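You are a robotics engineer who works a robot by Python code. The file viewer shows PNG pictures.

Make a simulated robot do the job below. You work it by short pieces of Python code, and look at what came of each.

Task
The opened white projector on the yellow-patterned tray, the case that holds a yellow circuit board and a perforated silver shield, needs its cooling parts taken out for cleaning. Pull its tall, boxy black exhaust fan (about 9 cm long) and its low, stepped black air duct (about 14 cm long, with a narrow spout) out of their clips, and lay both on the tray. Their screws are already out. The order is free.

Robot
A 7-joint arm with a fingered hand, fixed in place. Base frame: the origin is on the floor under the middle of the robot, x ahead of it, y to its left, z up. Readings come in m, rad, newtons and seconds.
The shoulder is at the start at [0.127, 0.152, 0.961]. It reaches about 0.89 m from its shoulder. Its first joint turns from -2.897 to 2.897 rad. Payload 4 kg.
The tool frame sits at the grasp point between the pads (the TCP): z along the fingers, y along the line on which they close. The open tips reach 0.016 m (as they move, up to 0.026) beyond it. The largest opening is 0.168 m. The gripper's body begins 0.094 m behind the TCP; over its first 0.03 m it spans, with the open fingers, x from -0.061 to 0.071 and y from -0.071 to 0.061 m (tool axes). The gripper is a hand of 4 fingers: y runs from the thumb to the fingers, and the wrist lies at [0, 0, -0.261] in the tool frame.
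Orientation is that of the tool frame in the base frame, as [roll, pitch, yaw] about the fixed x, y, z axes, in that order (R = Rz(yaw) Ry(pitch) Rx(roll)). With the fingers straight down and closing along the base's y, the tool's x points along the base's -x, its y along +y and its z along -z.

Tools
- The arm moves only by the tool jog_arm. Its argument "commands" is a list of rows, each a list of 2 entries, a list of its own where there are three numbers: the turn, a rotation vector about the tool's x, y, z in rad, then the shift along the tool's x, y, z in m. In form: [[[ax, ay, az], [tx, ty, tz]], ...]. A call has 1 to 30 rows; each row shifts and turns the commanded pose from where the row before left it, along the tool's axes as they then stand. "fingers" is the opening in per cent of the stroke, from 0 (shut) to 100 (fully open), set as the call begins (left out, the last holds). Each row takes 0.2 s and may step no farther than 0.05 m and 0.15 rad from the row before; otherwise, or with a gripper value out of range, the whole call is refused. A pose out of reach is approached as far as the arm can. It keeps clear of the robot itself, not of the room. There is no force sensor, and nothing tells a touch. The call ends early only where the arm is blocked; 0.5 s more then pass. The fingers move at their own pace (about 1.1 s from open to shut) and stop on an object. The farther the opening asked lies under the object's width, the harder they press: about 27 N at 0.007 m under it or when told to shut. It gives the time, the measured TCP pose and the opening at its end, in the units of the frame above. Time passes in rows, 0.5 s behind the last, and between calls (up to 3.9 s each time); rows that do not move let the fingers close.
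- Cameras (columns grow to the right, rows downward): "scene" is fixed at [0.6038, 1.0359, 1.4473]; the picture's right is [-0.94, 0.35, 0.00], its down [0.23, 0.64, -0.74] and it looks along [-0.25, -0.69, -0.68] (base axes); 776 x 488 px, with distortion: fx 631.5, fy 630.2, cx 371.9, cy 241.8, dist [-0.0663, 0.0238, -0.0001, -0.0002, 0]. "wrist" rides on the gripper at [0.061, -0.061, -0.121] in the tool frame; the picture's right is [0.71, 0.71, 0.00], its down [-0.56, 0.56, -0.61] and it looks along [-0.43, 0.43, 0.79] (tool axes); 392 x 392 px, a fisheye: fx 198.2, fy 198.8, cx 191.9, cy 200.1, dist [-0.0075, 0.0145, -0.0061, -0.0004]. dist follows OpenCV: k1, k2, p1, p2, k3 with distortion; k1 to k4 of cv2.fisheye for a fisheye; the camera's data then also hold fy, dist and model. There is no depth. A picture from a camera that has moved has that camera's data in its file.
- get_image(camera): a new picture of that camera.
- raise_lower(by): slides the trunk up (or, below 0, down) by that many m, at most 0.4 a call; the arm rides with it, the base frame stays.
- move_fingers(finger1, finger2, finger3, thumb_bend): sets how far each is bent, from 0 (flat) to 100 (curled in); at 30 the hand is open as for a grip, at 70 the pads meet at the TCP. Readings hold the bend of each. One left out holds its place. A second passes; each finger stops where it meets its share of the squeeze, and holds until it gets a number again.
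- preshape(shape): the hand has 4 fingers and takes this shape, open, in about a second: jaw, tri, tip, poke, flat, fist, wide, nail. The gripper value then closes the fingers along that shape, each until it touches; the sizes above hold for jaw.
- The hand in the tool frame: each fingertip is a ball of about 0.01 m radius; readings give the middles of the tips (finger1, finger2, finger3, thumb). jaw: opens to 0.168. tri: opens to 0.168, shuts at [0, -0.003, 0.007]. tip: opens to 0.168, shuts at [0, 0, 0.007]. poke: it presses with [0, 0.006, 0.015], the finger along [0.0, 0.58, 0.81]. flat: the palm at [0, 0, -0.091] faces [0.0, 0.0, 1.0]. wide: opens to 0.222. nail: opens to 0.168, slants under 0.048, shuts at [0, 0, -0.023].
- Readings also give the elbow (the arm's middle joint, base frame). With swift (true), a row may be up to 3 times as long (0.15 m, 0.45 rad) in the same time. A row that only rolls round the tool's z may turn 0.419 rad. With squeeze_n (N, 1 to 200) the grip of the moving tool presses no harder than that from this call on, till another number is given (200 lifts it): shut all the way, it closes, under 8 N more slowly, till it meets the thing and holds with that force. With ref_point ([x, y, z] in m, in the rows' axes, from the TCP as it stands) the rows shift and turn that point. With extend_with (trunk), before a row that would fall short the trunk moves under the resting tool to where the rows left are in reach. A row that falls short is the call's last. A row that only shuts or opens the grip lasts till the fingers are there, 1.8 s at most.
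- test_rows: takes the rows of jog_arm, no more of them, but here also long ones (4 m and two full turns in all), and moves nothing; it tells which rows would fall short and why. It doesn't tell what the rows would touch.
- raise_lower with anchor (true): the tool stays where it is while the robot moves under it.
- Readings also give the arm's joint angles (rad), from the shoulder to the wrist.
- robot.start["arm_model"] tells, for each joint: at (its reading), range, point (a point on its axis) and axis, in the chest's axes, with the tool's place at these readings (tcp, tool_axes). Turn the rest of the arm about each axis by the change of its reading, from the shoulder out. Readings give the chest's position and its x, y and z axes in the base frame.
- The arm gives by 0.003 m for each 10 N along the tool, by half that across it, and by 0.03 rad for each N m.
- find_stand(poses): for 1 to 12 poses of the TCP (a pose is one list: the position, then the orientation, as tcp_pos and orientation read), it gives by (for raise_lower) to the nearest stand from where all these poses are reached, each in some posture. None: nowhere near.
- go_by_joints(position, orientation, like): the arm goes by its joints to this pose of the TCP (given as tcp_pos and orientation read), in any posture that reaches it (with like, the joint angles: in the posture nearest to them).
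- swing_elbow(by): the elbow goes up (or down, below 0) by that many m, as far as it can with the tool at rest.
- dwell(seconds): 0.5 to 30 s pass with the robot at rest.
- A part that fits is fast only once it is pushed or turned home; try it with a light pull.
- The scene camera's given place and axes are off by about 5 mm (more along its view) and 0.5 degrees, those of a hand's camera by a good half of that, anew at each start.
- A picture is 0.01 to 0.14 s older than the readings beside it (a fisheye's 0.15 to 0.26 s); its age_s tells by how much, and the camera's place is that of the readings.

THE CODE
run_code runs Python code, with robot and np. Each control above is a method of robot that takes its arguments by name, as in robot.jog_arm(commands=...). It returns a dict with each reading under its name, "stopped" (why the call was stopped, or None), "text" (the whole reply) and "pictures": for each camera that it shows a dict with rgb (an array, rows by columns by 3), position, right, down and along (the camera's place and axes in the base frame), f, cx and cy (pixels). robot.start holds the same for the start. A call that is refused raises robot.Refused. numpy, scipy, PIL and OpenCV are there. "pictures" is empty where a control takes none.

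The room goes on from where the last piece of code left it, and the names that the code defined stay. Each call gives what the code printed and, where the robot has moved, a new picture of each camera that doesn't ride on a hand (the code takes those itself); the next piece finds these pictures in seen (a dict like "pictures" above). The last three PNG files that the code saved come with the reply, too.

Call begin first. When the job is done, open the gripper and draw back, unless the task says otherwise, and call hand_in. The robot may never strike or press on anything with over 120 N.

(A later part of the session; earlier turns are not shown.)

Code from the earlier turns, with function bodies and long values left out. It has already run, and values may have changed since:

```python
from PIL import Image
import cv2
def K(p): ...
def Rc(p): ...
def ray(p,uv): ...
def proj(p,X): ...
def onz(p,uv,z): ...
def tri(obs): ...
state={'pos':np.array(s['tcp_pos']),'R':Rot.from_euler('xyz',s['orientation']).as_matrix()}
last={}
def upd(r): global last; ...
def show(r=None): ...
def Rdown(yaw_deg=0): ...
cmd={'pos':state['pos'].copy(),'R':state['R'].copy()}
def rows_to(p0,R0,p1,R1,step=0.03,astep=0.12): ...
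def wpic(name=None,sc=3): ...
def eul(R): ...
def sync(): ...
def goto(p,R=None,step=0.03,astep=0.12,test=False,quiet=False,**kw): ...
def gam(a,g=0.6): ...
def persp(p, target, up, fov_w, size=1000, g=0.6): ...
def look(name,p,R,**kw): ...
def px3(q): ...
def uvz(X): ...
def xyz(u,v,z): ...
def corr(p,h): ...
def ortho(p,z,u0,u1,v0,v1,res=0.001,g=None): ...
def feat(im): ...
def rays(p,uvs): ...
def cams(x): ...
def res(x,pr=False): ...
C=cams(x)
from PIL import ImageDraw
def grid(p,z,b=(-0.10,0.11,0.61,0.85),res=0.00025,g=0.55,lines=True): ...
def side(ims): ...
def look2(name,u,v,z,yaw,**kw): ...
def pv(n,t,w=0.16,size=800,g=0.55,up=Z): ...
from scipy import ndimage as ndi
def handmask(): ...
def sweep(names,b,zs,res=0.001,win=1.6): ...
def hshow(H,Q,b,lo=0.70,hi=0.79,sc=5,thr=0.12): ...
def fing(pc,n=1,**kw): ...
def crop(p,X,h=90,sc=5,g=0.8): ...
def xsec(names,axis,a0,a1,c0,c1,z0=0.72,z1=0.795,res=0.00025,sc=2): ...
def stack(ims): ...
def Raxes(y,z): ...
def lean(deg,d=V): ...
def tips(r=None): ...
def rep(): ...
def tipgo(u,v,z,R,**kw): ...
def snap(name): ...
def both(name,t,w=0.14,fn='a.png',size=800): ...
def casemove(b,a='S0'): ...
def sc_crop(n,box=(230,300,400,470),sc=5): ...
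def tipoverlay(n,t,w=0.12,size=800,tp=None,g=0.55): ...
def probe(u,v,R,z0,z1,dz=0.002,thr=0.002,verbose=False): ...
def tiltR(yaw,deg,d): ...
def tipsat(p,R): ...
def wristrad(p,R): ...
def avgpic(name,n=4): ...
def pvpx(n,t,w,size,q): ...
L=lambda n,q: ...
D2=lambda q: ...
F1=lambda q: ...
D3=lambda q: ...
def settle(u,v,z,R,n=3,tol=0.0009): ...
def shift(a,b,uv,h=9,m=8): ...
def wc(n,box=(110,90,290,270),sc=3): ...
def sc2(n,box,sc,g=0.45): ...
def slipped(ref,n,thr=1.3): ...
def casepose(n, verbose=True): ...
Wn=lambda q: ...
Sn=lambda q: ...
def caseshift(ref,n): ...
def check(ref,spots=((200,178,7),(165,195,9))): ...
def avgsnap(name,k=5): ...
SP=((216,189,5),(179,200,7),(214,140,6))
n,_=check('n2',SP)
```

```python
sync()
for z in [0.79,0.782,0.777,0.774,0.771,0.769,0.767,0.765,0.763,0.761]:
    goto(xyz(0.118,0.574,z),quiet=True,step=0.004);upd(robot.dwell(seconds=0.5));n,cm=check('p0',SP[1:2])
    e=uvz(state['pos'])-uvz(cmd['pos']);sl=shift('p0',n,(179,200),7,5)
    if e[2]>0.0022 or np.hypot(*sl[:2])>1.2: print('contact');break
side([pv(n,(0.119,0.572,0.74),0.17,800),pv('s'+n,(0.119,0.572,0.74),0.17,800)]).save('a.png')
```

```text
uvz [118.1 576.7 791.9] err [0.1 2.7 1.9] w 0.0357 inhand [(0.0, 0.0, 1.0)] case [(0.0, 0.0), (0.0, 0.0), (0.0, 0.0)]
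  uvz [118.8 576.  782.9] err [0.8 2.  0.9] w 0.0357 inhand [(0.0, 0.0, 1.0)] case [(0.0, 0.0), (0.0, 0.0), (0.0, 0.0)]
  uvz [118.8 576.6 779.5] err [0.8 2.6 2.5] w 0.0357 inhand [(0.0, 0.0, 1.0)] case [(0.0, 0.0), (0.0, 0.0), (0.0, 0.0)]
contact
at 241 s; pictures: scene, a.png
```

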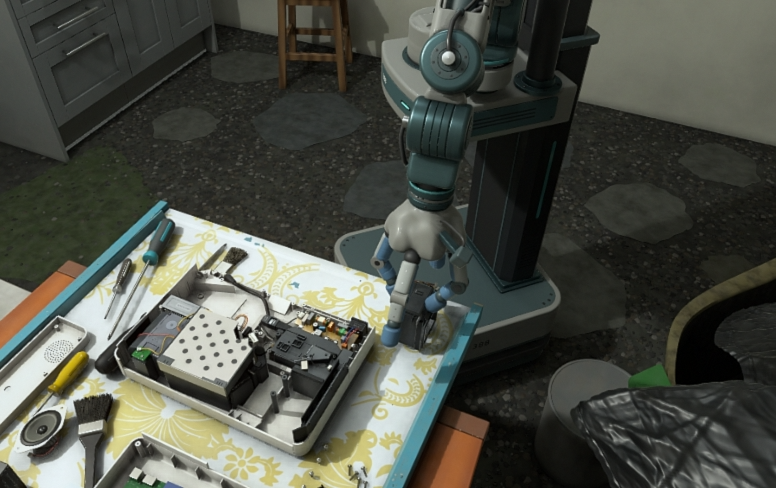

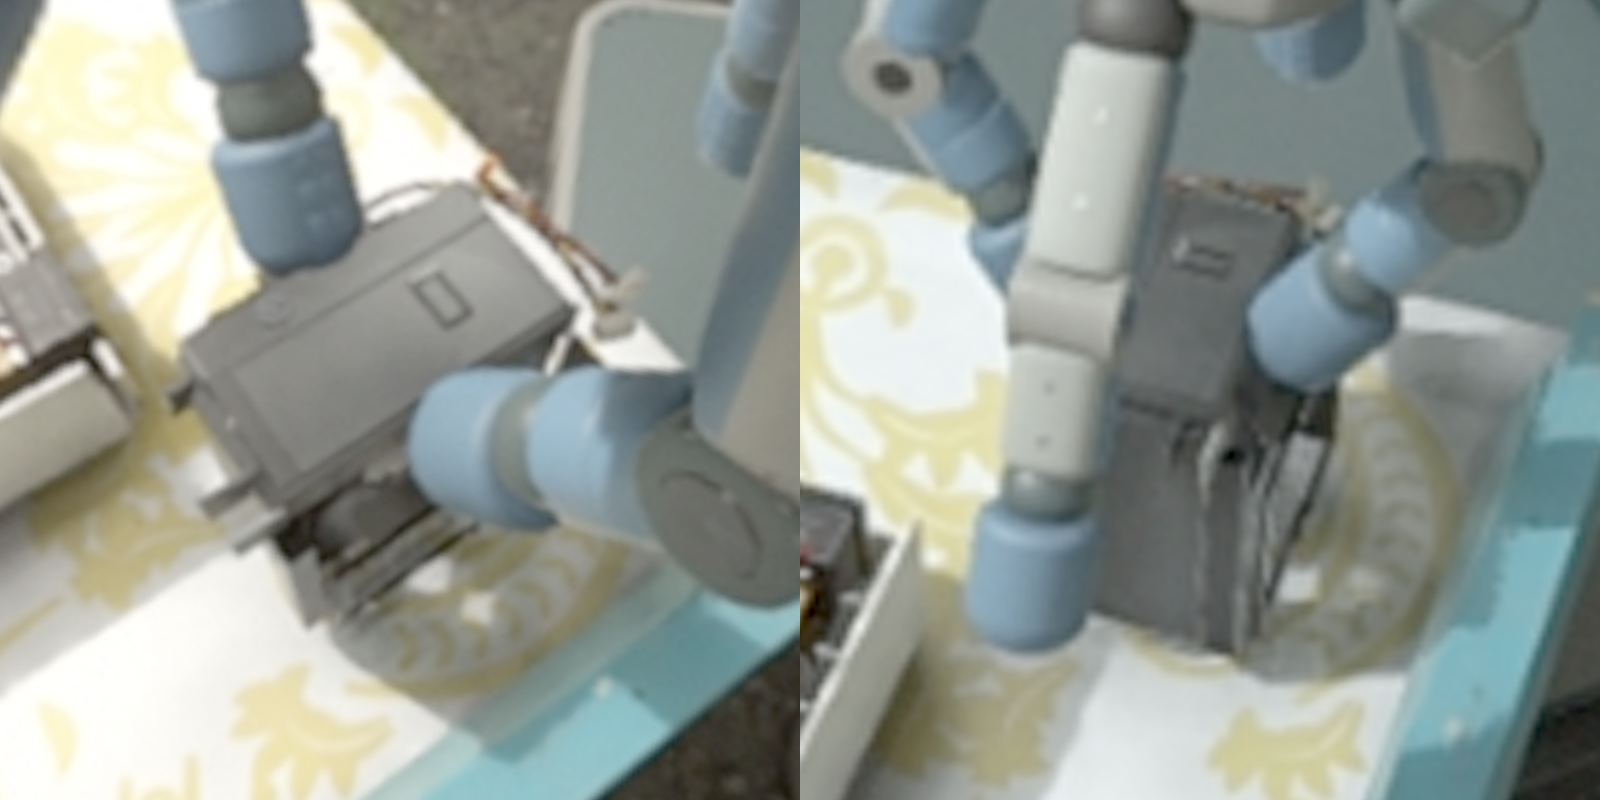

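```python
for z in [0.774,0.771,0.769,0.767,0.765,0.763,0.761,0.759]:
    goto(xyz(0.118,0.574,z),quiet=True,step=0.004);upd(robot.dwell(seconds=0.5));n,cm=check('p0',SP[1:2])
    e=uvz(state['pos'])-uvz(cmd['pos']);sl=shift('p0',n,(179,200),7,5)
    if e[2]>0.004 or np.hypot(*sl[:2])>1.2: print('contact');break
side([pv(n,(0.119,0.572,0.74),0.17,800),pv('s'+n,(0.119,0.572,0.74),0.17,800)]).save('a.png')
```

```text
uvz [117.7 574.9 775. ] err [-0.3  0.9  1. ] w 0.0357 inhand [(0.0, 0.0, 1.0)] case [(0.0, 0.0), (0.0, 0.0), (0.0, 0.0)]
  uvz [118.  574.1 772.1] err [0.  0.1 1.1] w 0.0357 inhand [(0.0, 0.0, 1.0)] case [(0.0, 0.0), (0.0, 0.0), (0.0, 0.0)]
  uvz [117.9 575.4 771.1] err [-0.1  1.4  2.1] w 0.0358 inhand [(0.25, 0.0, 0.98)] case [(0.0, 0.0), (0.0, 0.0), (0.0, 0.0)]
  uvz [118.  575.2 771.5] err [0.  1.2 4.5] w 0.0359 inhand [(0.25, 0.0, 0.98)] case [(0.0, 0.0), (0.0, 0.0), (0.0, 0.0)]
contact
at 245 s; pictures: scene, a.png
```

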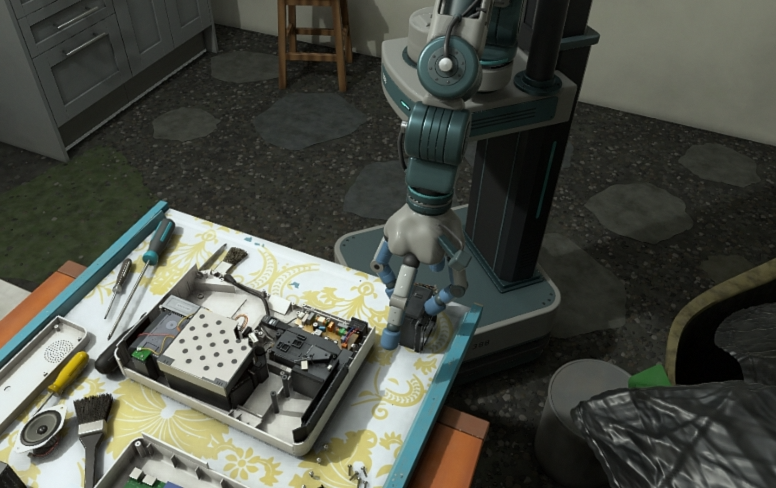

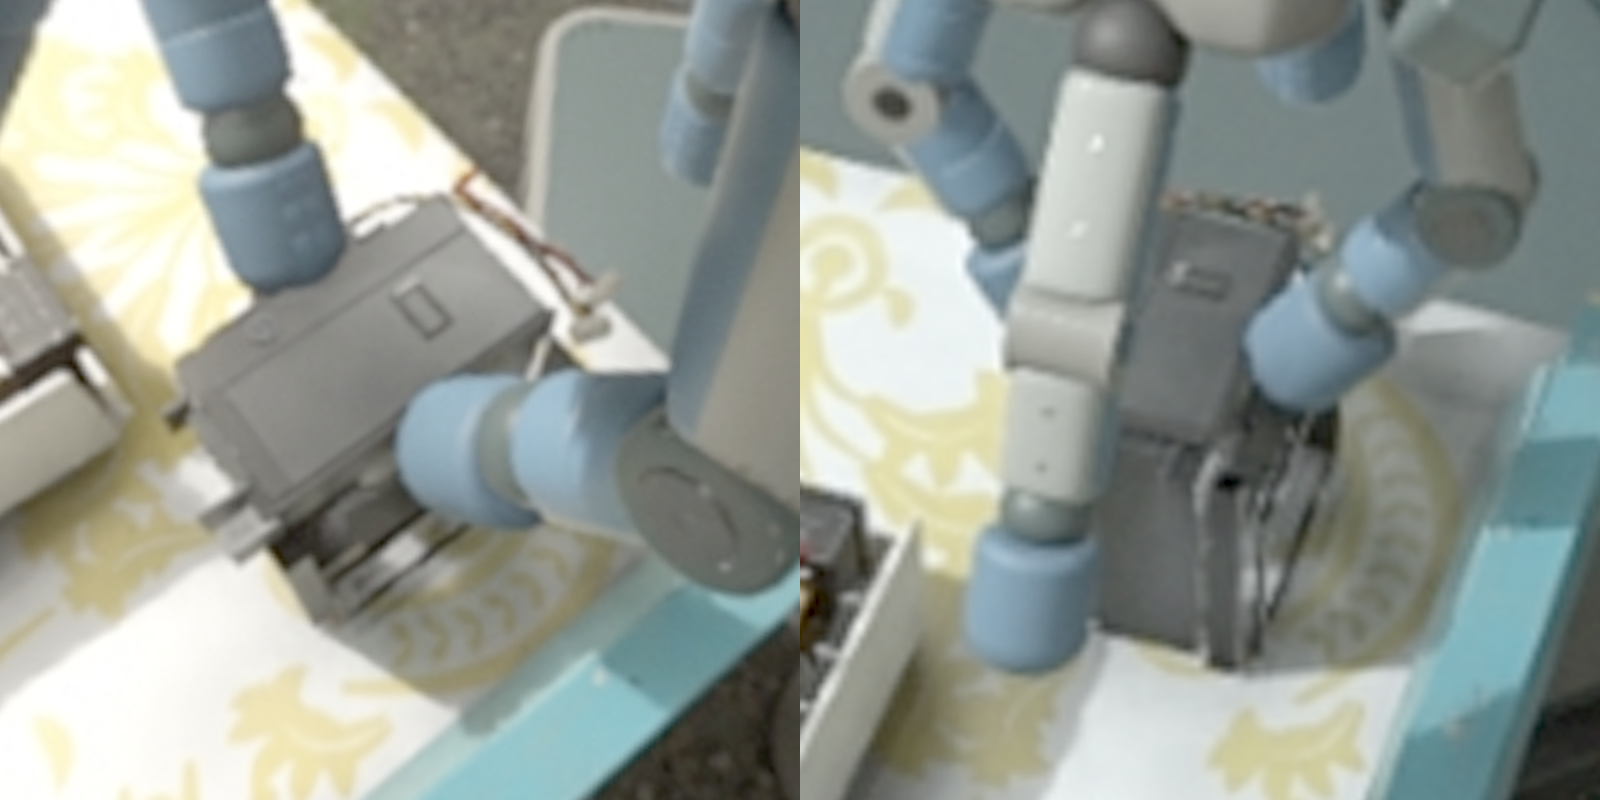

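```python
goto(xyz(0.118,0.574,0.769),quiet=True)
fing(0,2,squeeze_n=2);upd(robot.dwell(seconds=1));n1_,_=check('p0',SP[1:2])
fing(25,3);upd(robot.dwell(seconds=1));n,_=check('p0',SP[1:2]);rep()
side([pv(n,(0.119,0.572,0.74),0.17,800),pv('s'+n,(0.119,0.572,0.74),0.17,800)]).save('a.png')
```

```text
uvz [118.1 575.4 771.4] err [0.1 1.4 2.4] w 0.0346 inhand [(0.5, -0.25, 0.98)] case [(0.0, 0.0), (0.0, 0.0), (0.0, 0.0)]
  uvz [117.7 576.2 771.1] err [-0.3  2.2  2.1] w 0.0418 inhand [(0.5, 0.75, 0.98)] case [(0.0, 0.0), (0.0, 0.0), (0.0, 0.0)]
t 249.9 tcp uvz [0.1177 0.5762 0.7711] err [-0.3  2.2  2.1] rot err [-0.001  0.001  0.   ] w 0.0418 [5.0, 60.0, 5.0, 60.0] tips [[87.4, 577.0, 766.3], [147.1, 576.9, 764.1]]
at 250 s; pictures: scene, a.png
```

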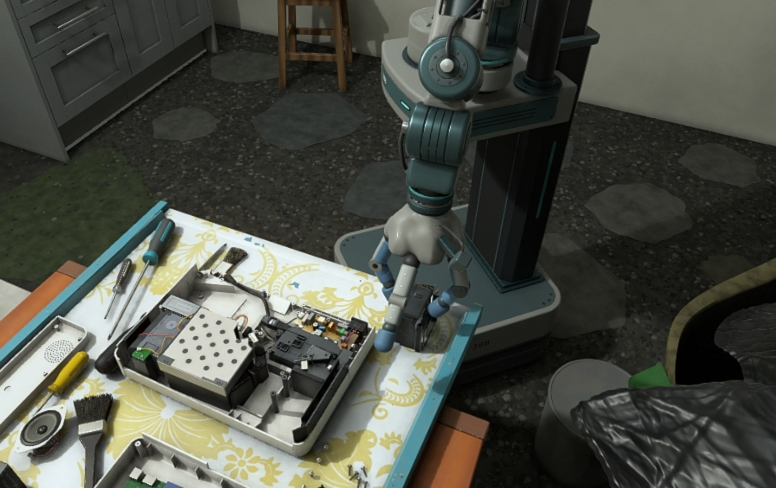

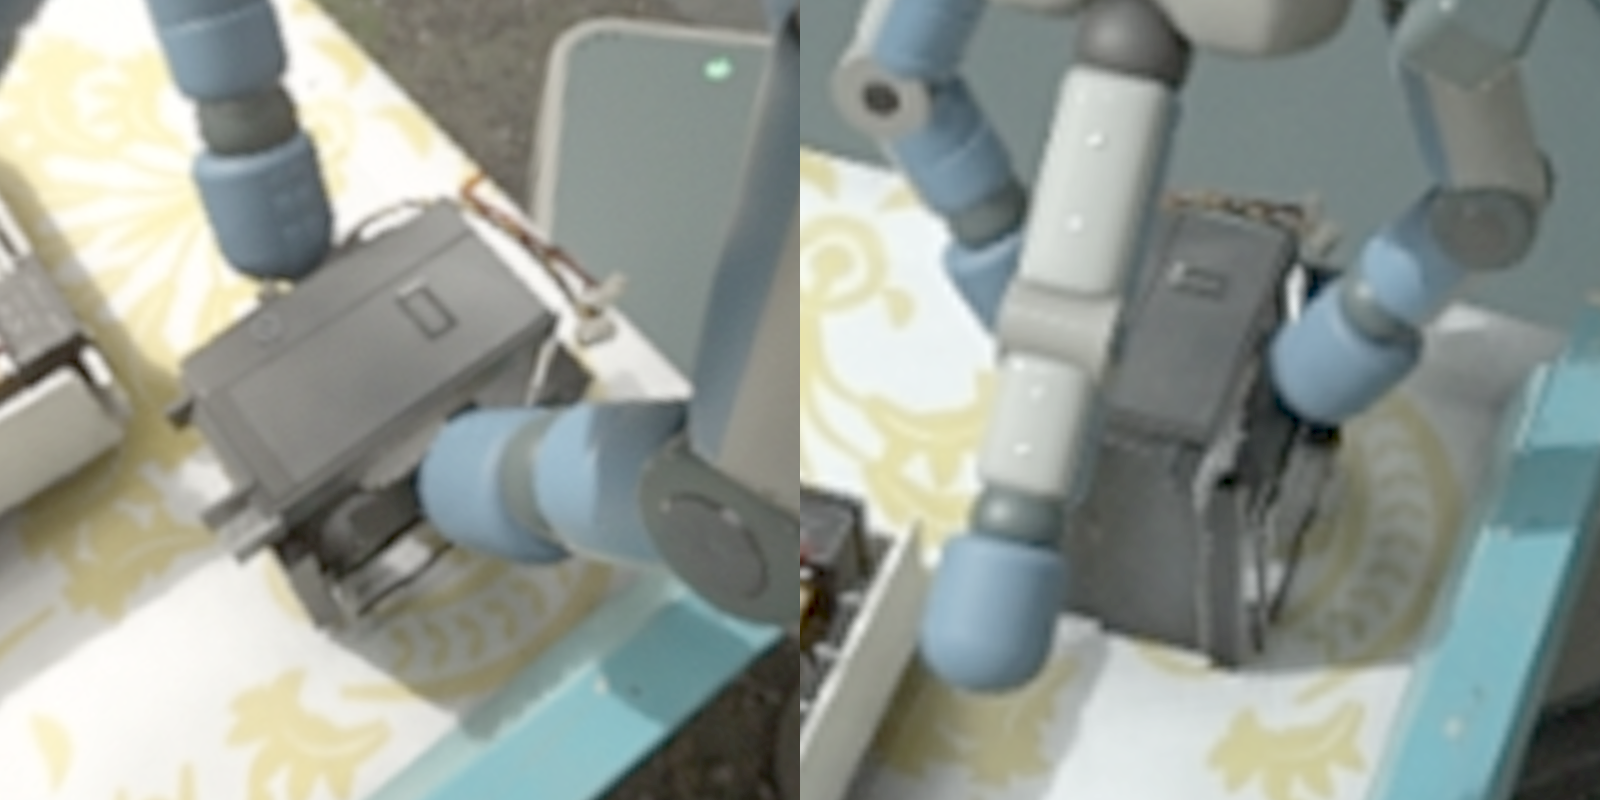

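```python
fing(38,3,squeeze_n=200)
goto(xyz(0.118,0.574,0.85),quiet=True,step=0.012)
upd(robot.move_fingers(finger1=0,finger2=0,finger3=0,thumb_bend=0))
goto(xyz(0.03,0.70,0.85),Rdown(-179),astep=0.14,quiet=True);upd(robot.dwell(seconds=0.5));sync()
N2=[]
def look3(name,u,v,z,yaw):
    goto(xyz(u,v,z),Rdown(yaw),astep=0.14,quiet=True);upd(robot.dwell(seconds=0.6));avgpic(name,3);N2.append(name)
for nm_,a in [('Q1',(0.03,0.735,0.805,-179)),('Q2',(-0.03,0.735,0.805,-179)),('Q3',(-0.03,0.66,0.805,-179)),('Q4',(0.01,0.63,0.805,-179)),
   ('Q5',(0.0,0.70,0.805,-135)),('Q6',(0.03,0.70,0.805,-90)),('Q7',(-0.04,0.70,0.805,-90)),('Q8',(-0.08,0.67,0.805,-90)),('Q9',(-0.01,0.68,0.805,-45)),
   ('Q10',(0.02,0.665,0.805,0)),('Q11',(-0.04,0.665,0.805,0)),('Q12',(-0.01,0.73,0.805,0)),('Q13',(-0.03,0.68,0.805,45)),('Q14',(-0.04,0.69,0.805,90)),('Q15',(0.03,0.70,0.805,90))]:
    look3(nm_,*a)
snap('q');cp=casepose('sq');print(last['text'])
side([pv('Q1',(0.01,0.71,0.74),0.17),pv('Q2',(-0.01,0.71,0.74),0.17)]).save('a.png')
side([pv('Q10',(0.0,0.70,0.74),0.17),pv('Q11',(-0.02,0.70,0.74),0.17)]).save('b.png')
side([pv('Q14',(-0.01,0.70,0.74),0.15),pv('Q6',(0.02,0.70,0.74),0.15)]).save('c.png')
```

```text
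planar 13 t(mm) [-4.  3.  0.] rot(deg) z,U,V [-1.69  0.    0.  ] rms 1.6
full 13 t(mm) [-3.9  3.1  0.3] rot(deg) z,U,V [-1.68  0.04 -0.06] rms 1.59
clock: 283.6
tcp_pos: [0.4704, 0.5178, 0.8053]
orientation: [-3.141, -0.003, -1.577]
width: 0.1652
shape: fingers
bend: [0.0, 0.0, 0.0, 0.0]
fingertips: [[0.1282, 0.0005, -0.0169], [-0.0001, 0.1284, -0.0177], [-0.1279, 0.0004, -0.0173], [0.0004, -0.1255, -0.0152]]
joint angles: [-0.777, -0.166, 0.909, 1.166, 0.0, 1.066, -2.196]
elbow: [0.3128, 0.3027, 1.1744]
trunk travel left (down, up): [-0.525, 0.065]
chest position: [-0.0004, 0.0002, 1.0405]
chest axes: [[1.0, 0.0, 0.0], [0.0, 1.0, -0.0002], [0.0, 0.0002, 1.0]]
at 284 s; pictures: scene, a.png, b.png, c.png
```

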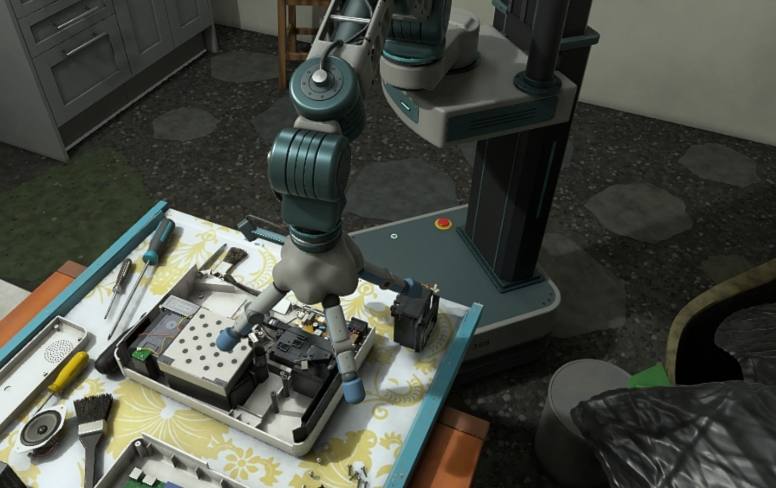

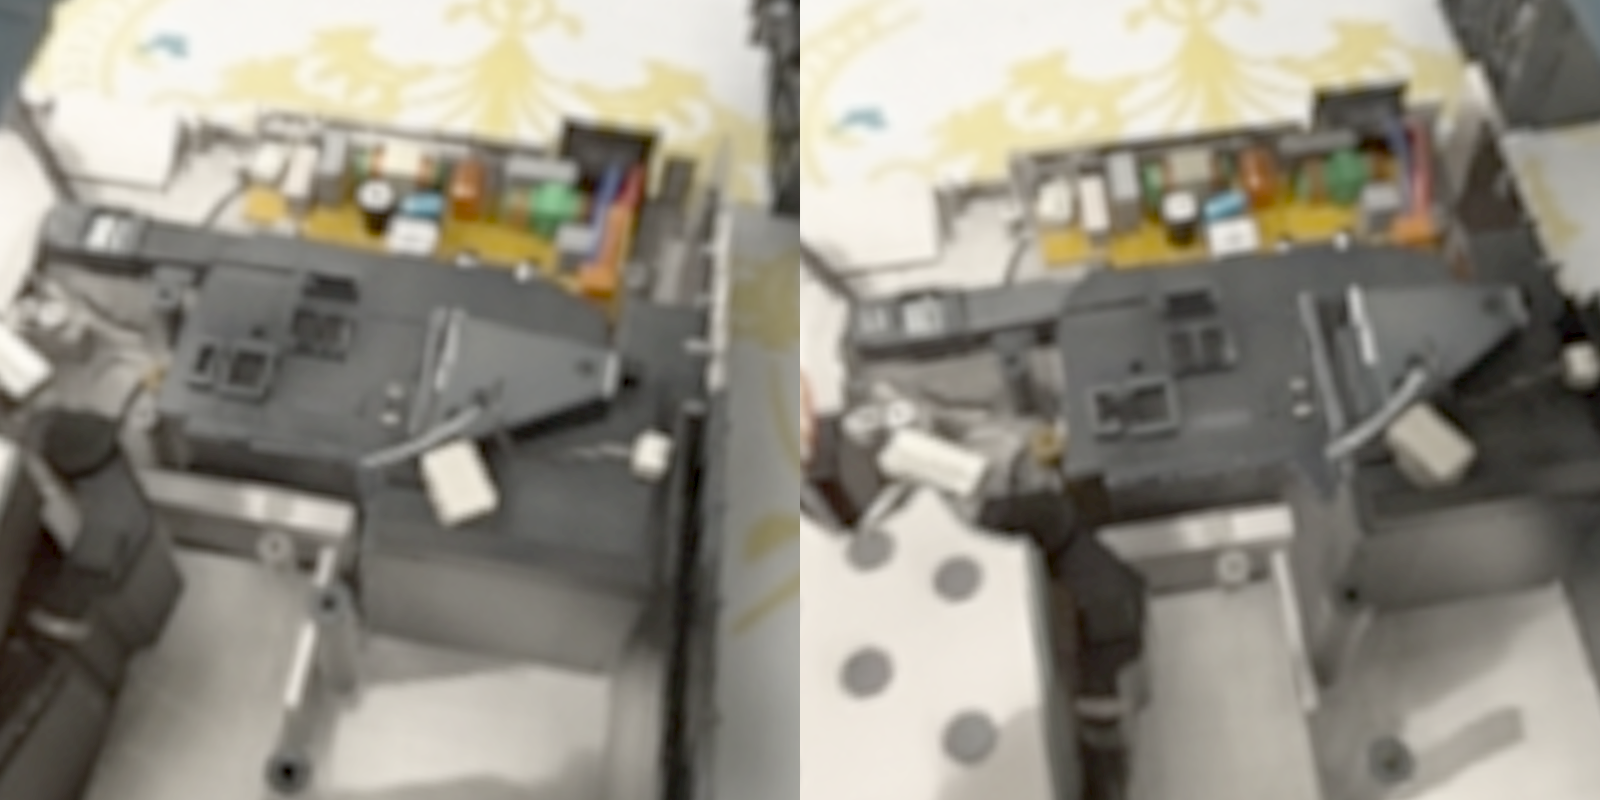

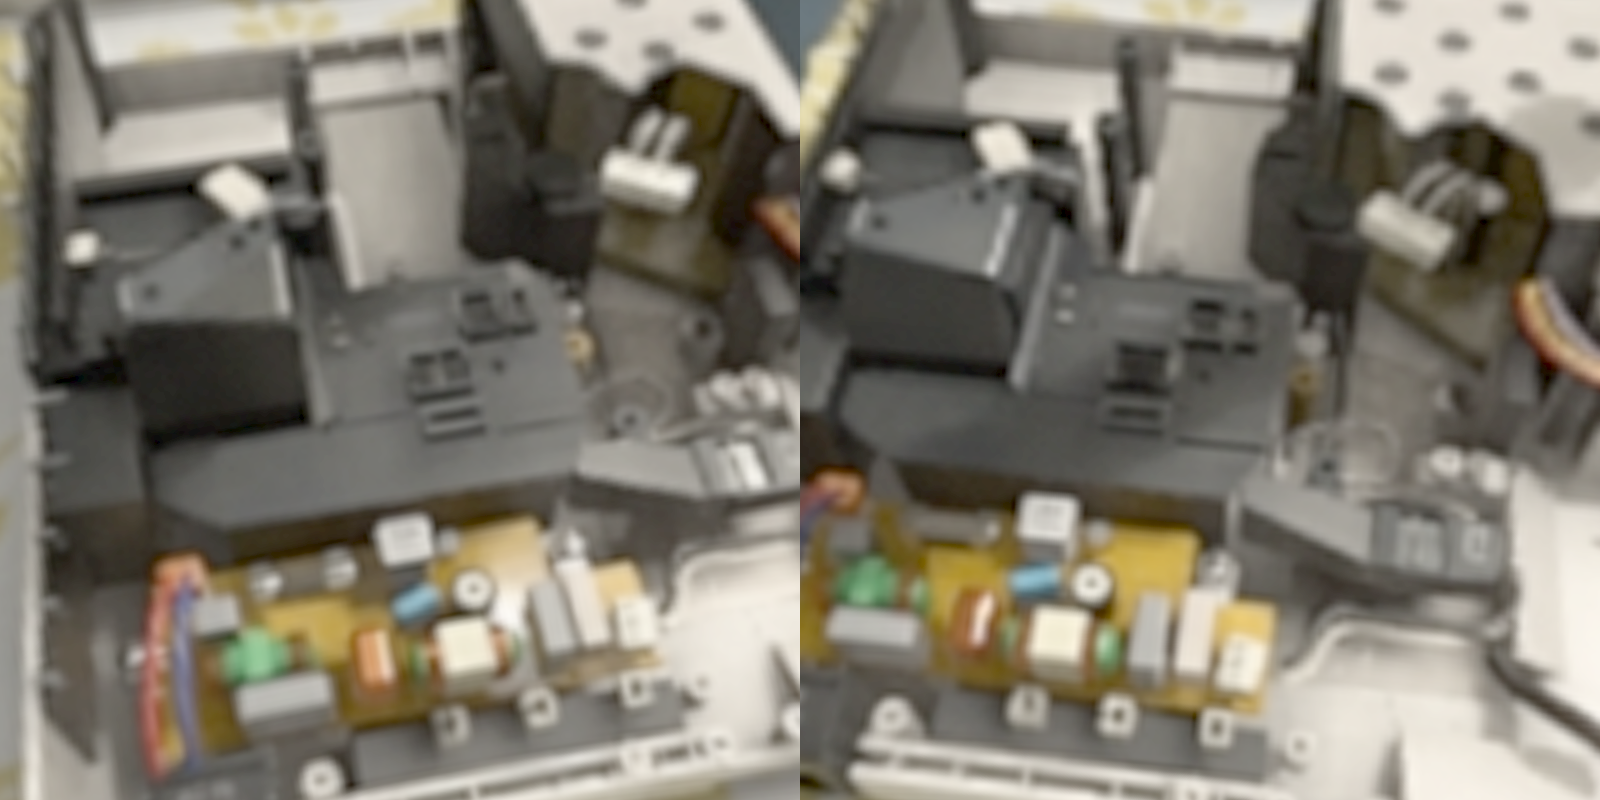

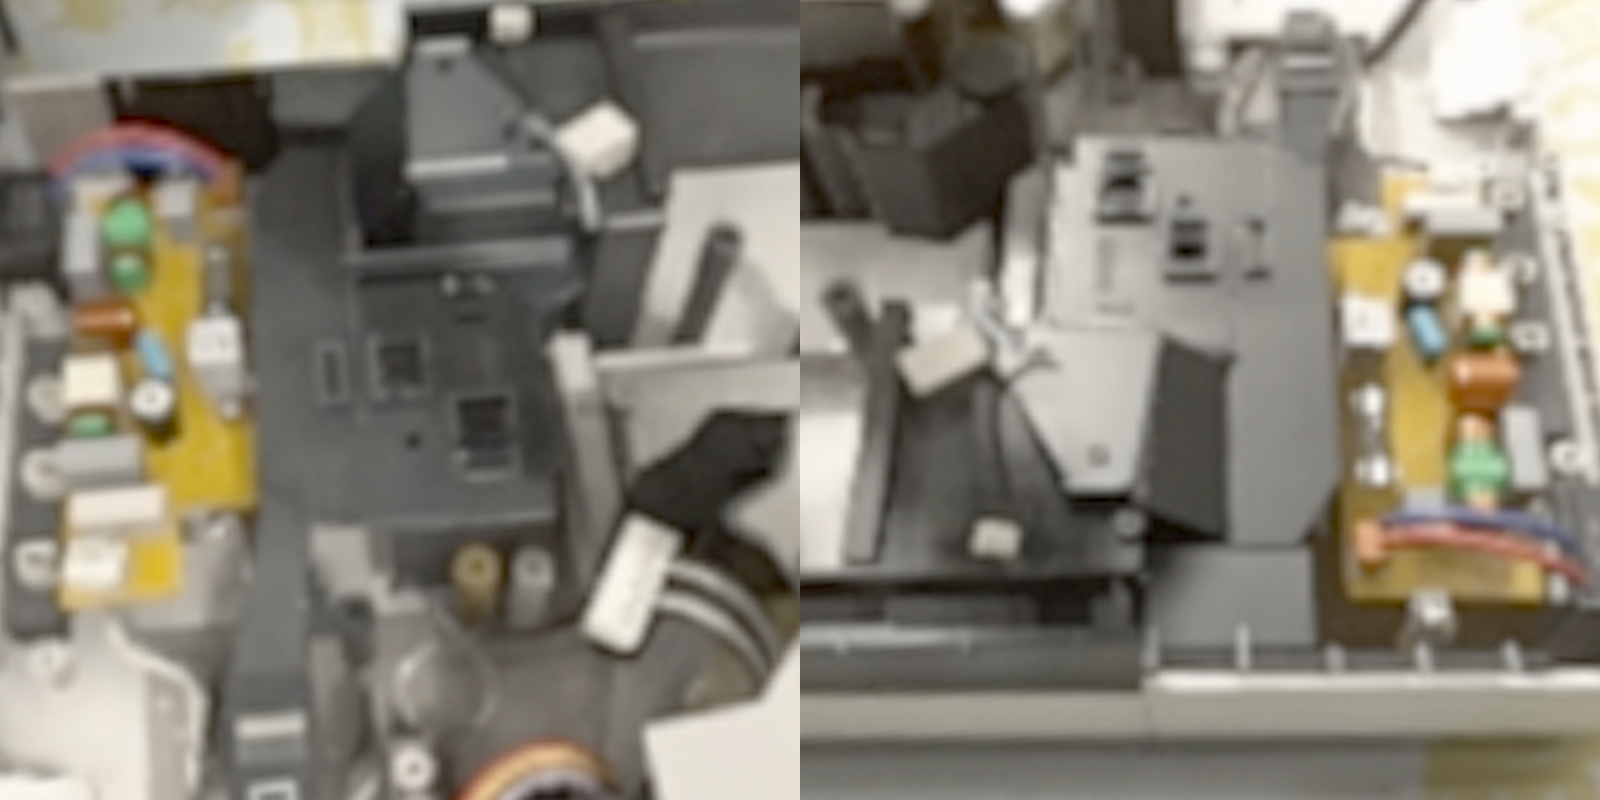

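```python
zs=np.arange(0.705,0.776,0.0007);B=(-0.10,0.08,0.63,0.76)
vol,us,vs=sweep(N2,B,zs,res=0.0005,win=2.0)
vs_=ndi.gaussian_filter(vol,(0.7,0.7,0.7));H2=zs[vs_.argmax(0)];Q2=vs_.max(0)
hshow(H2[::1,::1],Q2,(0,0,0,0),0.71,0.775,sc=4,thr=0.1)
def hshow2(H,Q,b,lo,hi,r0,sc=4,thr=0.1):
    c=cv2.applyColorMap(np.clip((H-lo)/(hi-lo)*255,0,255).astype(np.uint8),cv2.COLORMAP_TURBO)[...,::-1].copy();c[Q<thr]=0
    im=Image.fromarray(c).resize((c.shape[1]*sc,c.shape[0]*sc),Image.NEAREST);d=ImageDraw.Draw(im,'RGBA');res=r0/sc
    for u in np.arange(np.ceil(b[0]*100),b[1]*100):
        X=(u/100-b[0])/res;d.line([(X,0),(X,im.size[1])],fill=(255,255,255,60));d.text((X+2,2),'%d'%(u*10),fill=(255,255,255,255))
    for v in np.arange(np.ceil(b[2]*100),b[3]*100):
        Y=(v/100-b[2])/res;d.line([(0,Y),(im.size[0],Y)],fill=(255,255,255,60));d.text((2,Y+2),'%d'%(v*10),fill=(255,255,255,255))
    bar=Image.fromarray(cv2.applyColorMap(np.linspace(255,0,im.size[1]).astype(np.uint8)[:,None].repeat(50,1),cv2.COLORMAP_TURBO)[...,::-1].copy());d=ImageDraw.Draw(bar)
    for z in np.arange(lo,hi,0.005): d.text((2,(hi-z)/(hi-lo)*im.size[1]-10),'_%d'%round(z*1000),fill=(0,0,0))
    return side([im,bar])
hshow2(H2,Q2,B,0.71,0.775,0.0005).save('a.png')
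for n in N2: print(n,uvz(C[n]['position']))
stack([grid(C[n],0.746,b=(-0.10,0.08,0.645,0.755),res=0.00015,g=0.5) for n in['Q4','Q3']]).save('b.png')
stack([xsec(N2,'v',0.64,0.76,-0.020,-0.010,z0=0.715,z1=0.76),xsec(N2,'v',0.64,0.76,-0.034,-0.026,z0=0.715,z1=0.76),xsec(N2,'v',0.64,0.76,-0.006,0.004,z0=0.715,z1=0.76)]).save('c.png')
```

```text
Q1 [0.0307 0.8217 0.9246]
Q2 [-0.0287  0.8223  0.9253]
Q3 [-0.0255  0.7484  0.9241]
Q4 [0.0102 0.7185 0.9246]
Q5 [0.0617 0.7626 0.9248]
Q6 [0.118  0.7015 0.9246]
Q7 [0.0496 0.7021 0.9258]
Q8 [0.0099 0.6736 0.9248]
Q9 [0.0553 0.6201 0.9242]
Q10 [0.025  0.5781 0.9246]
Q11 [-0.0337  0.5788  0.9231]
Q12 [-0.0054  0.6411  0.9222]
Q13 [-0.0876  0.6178  0.9255]
Q14 [-0.1249  0.6875  0.926 ]
Q15 [-0.0528  0.6959  0.9255]
at 284 s; pictures: a.png, b.png, c.png
```

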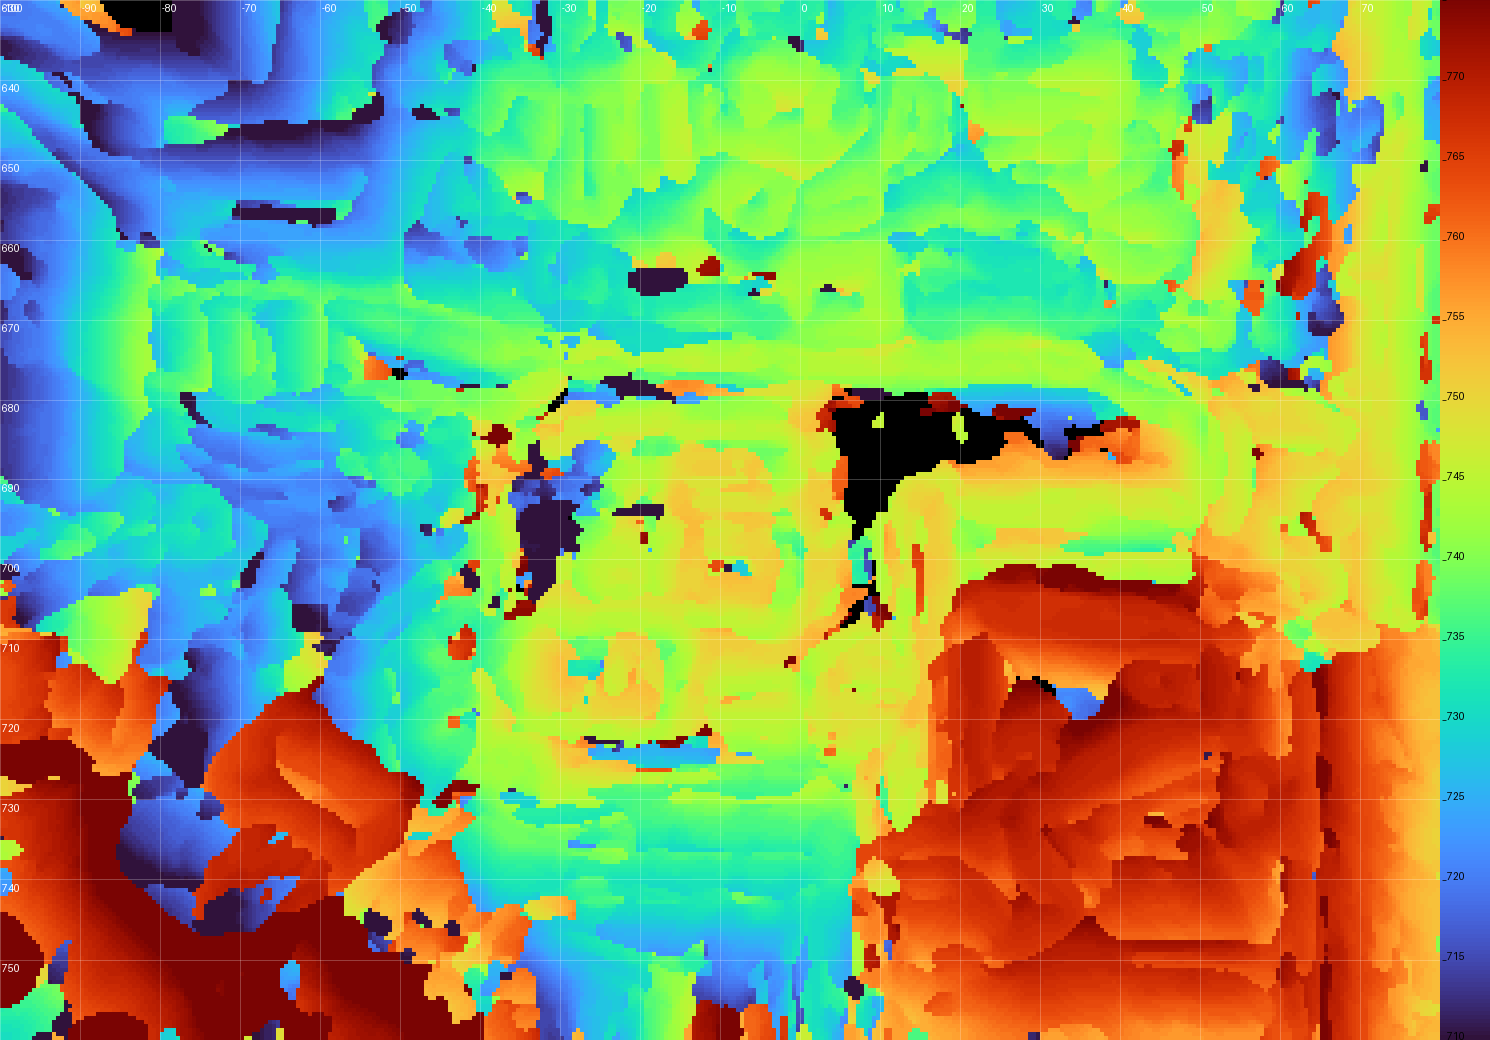

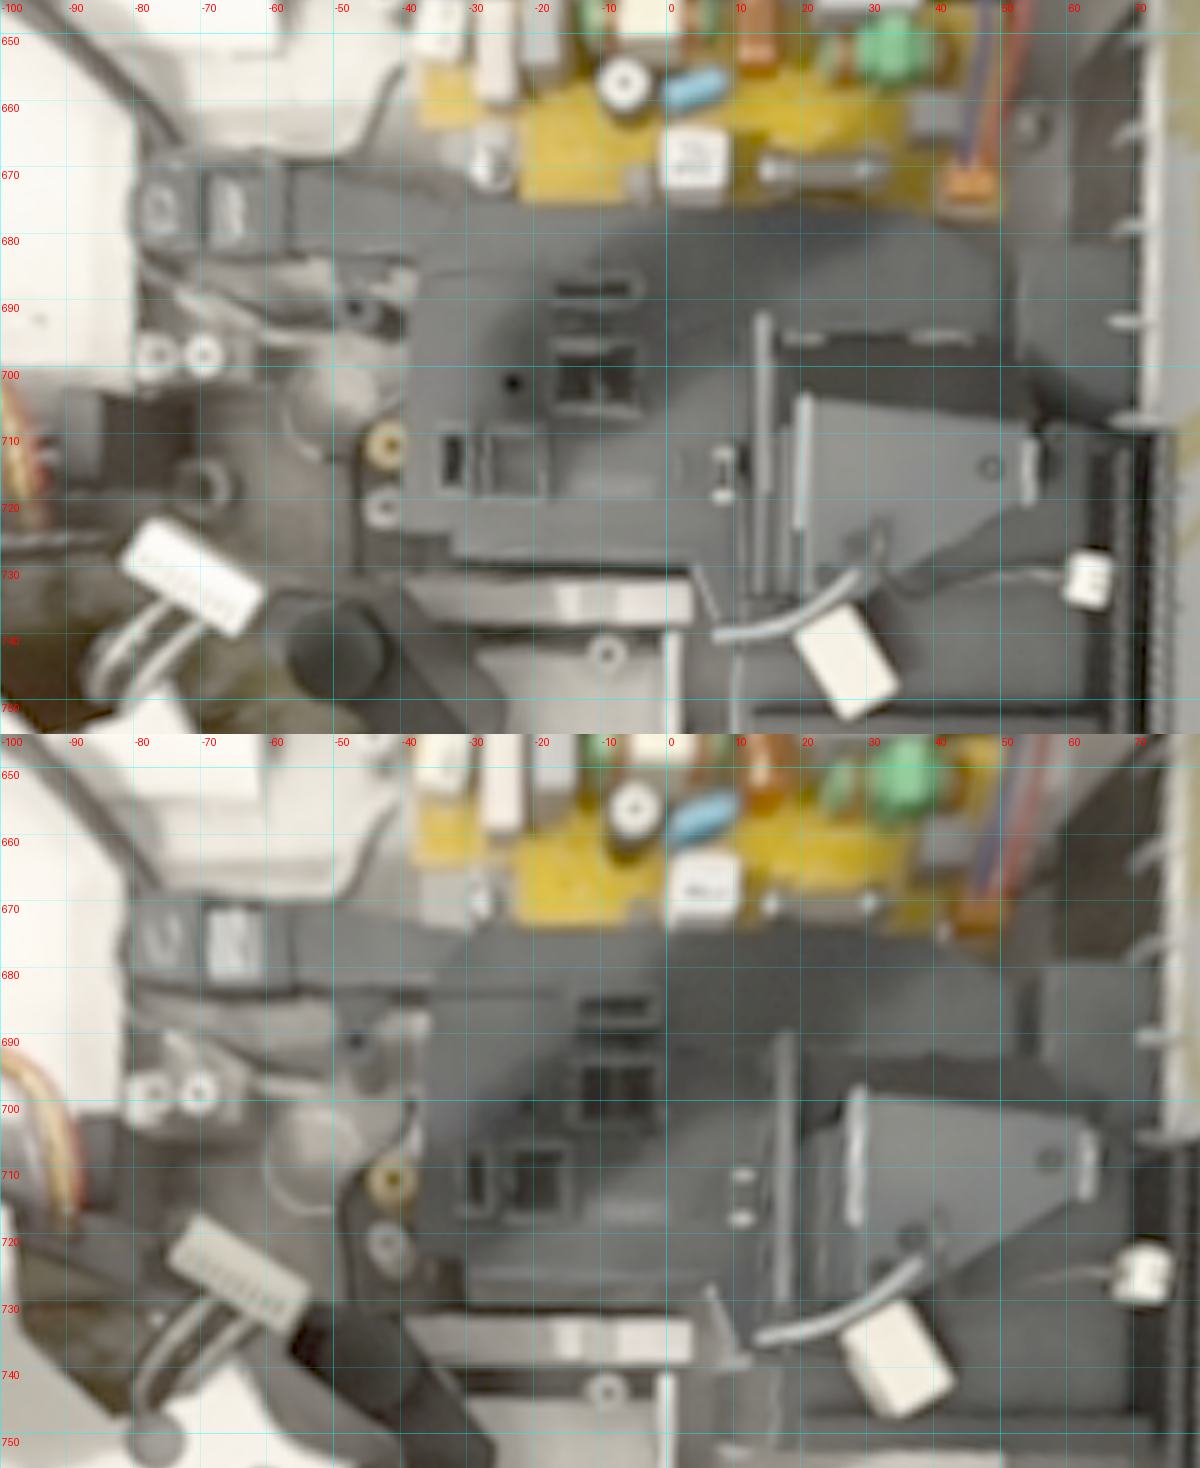

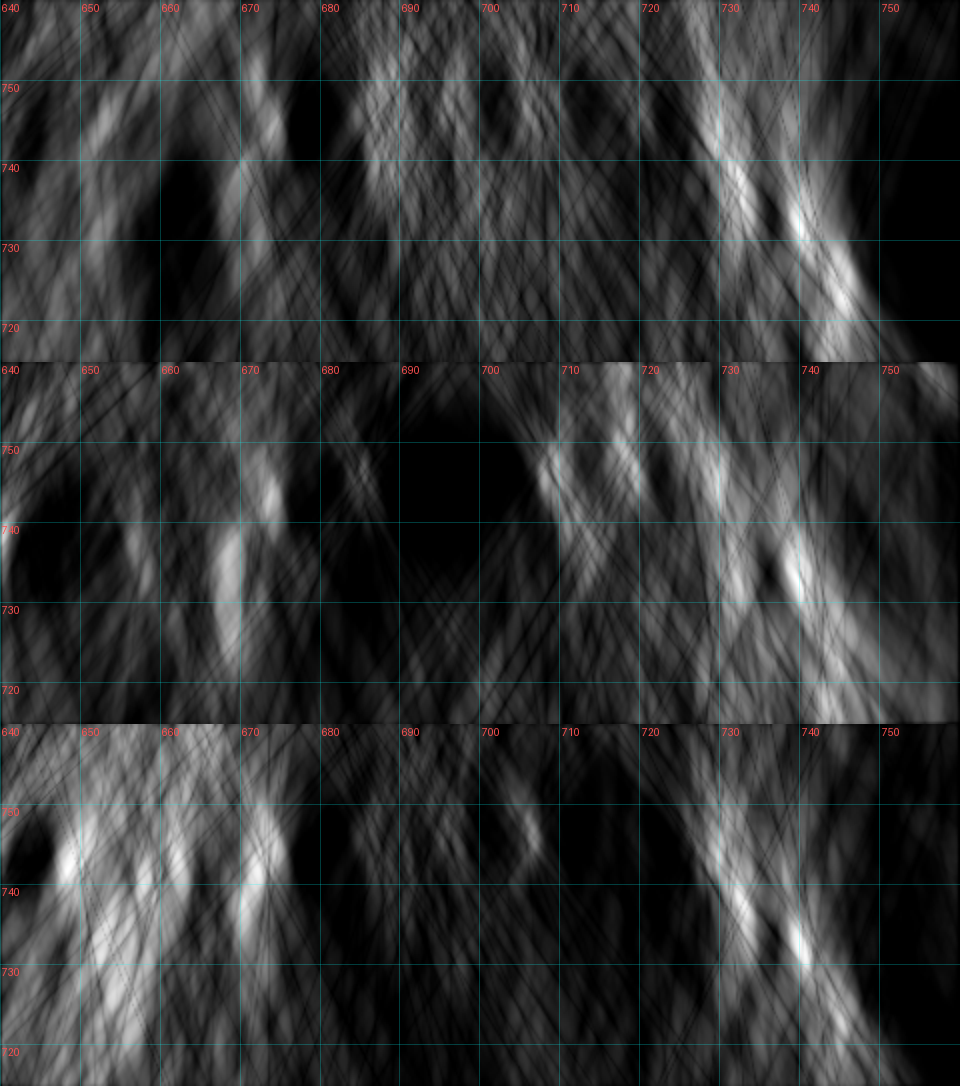

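```python
def multi(names,z,b,res=0.0001,g=0.55):
    return side([grid(C[n],z,b=b,res=res,g=g) for n in names])
stack([multi(['Q8','Q12','Q15'],0.741,(-0.045,0.015,0.635,0.685),0.00011),multi(['Q4','Q3','Q2'],0.734,(-0.045,0.015,0.715,0.765),0.00011)]).save('a.png')
side([pv('Q13',(-0.03,0.68,0.735),0.10),pv('Q9',(-0.02,0.675,0.735),0.10)]).save('b.png')
side([pv('Q1',(-0.01,0.73,0.735),0.08,800,0.45),pv('Q5',(-0.01,0.73,0.735),0.08,800,0.45)]).save('c.png')
```

```text
at 284 s; pictures: a.png, b.png, c.png
```

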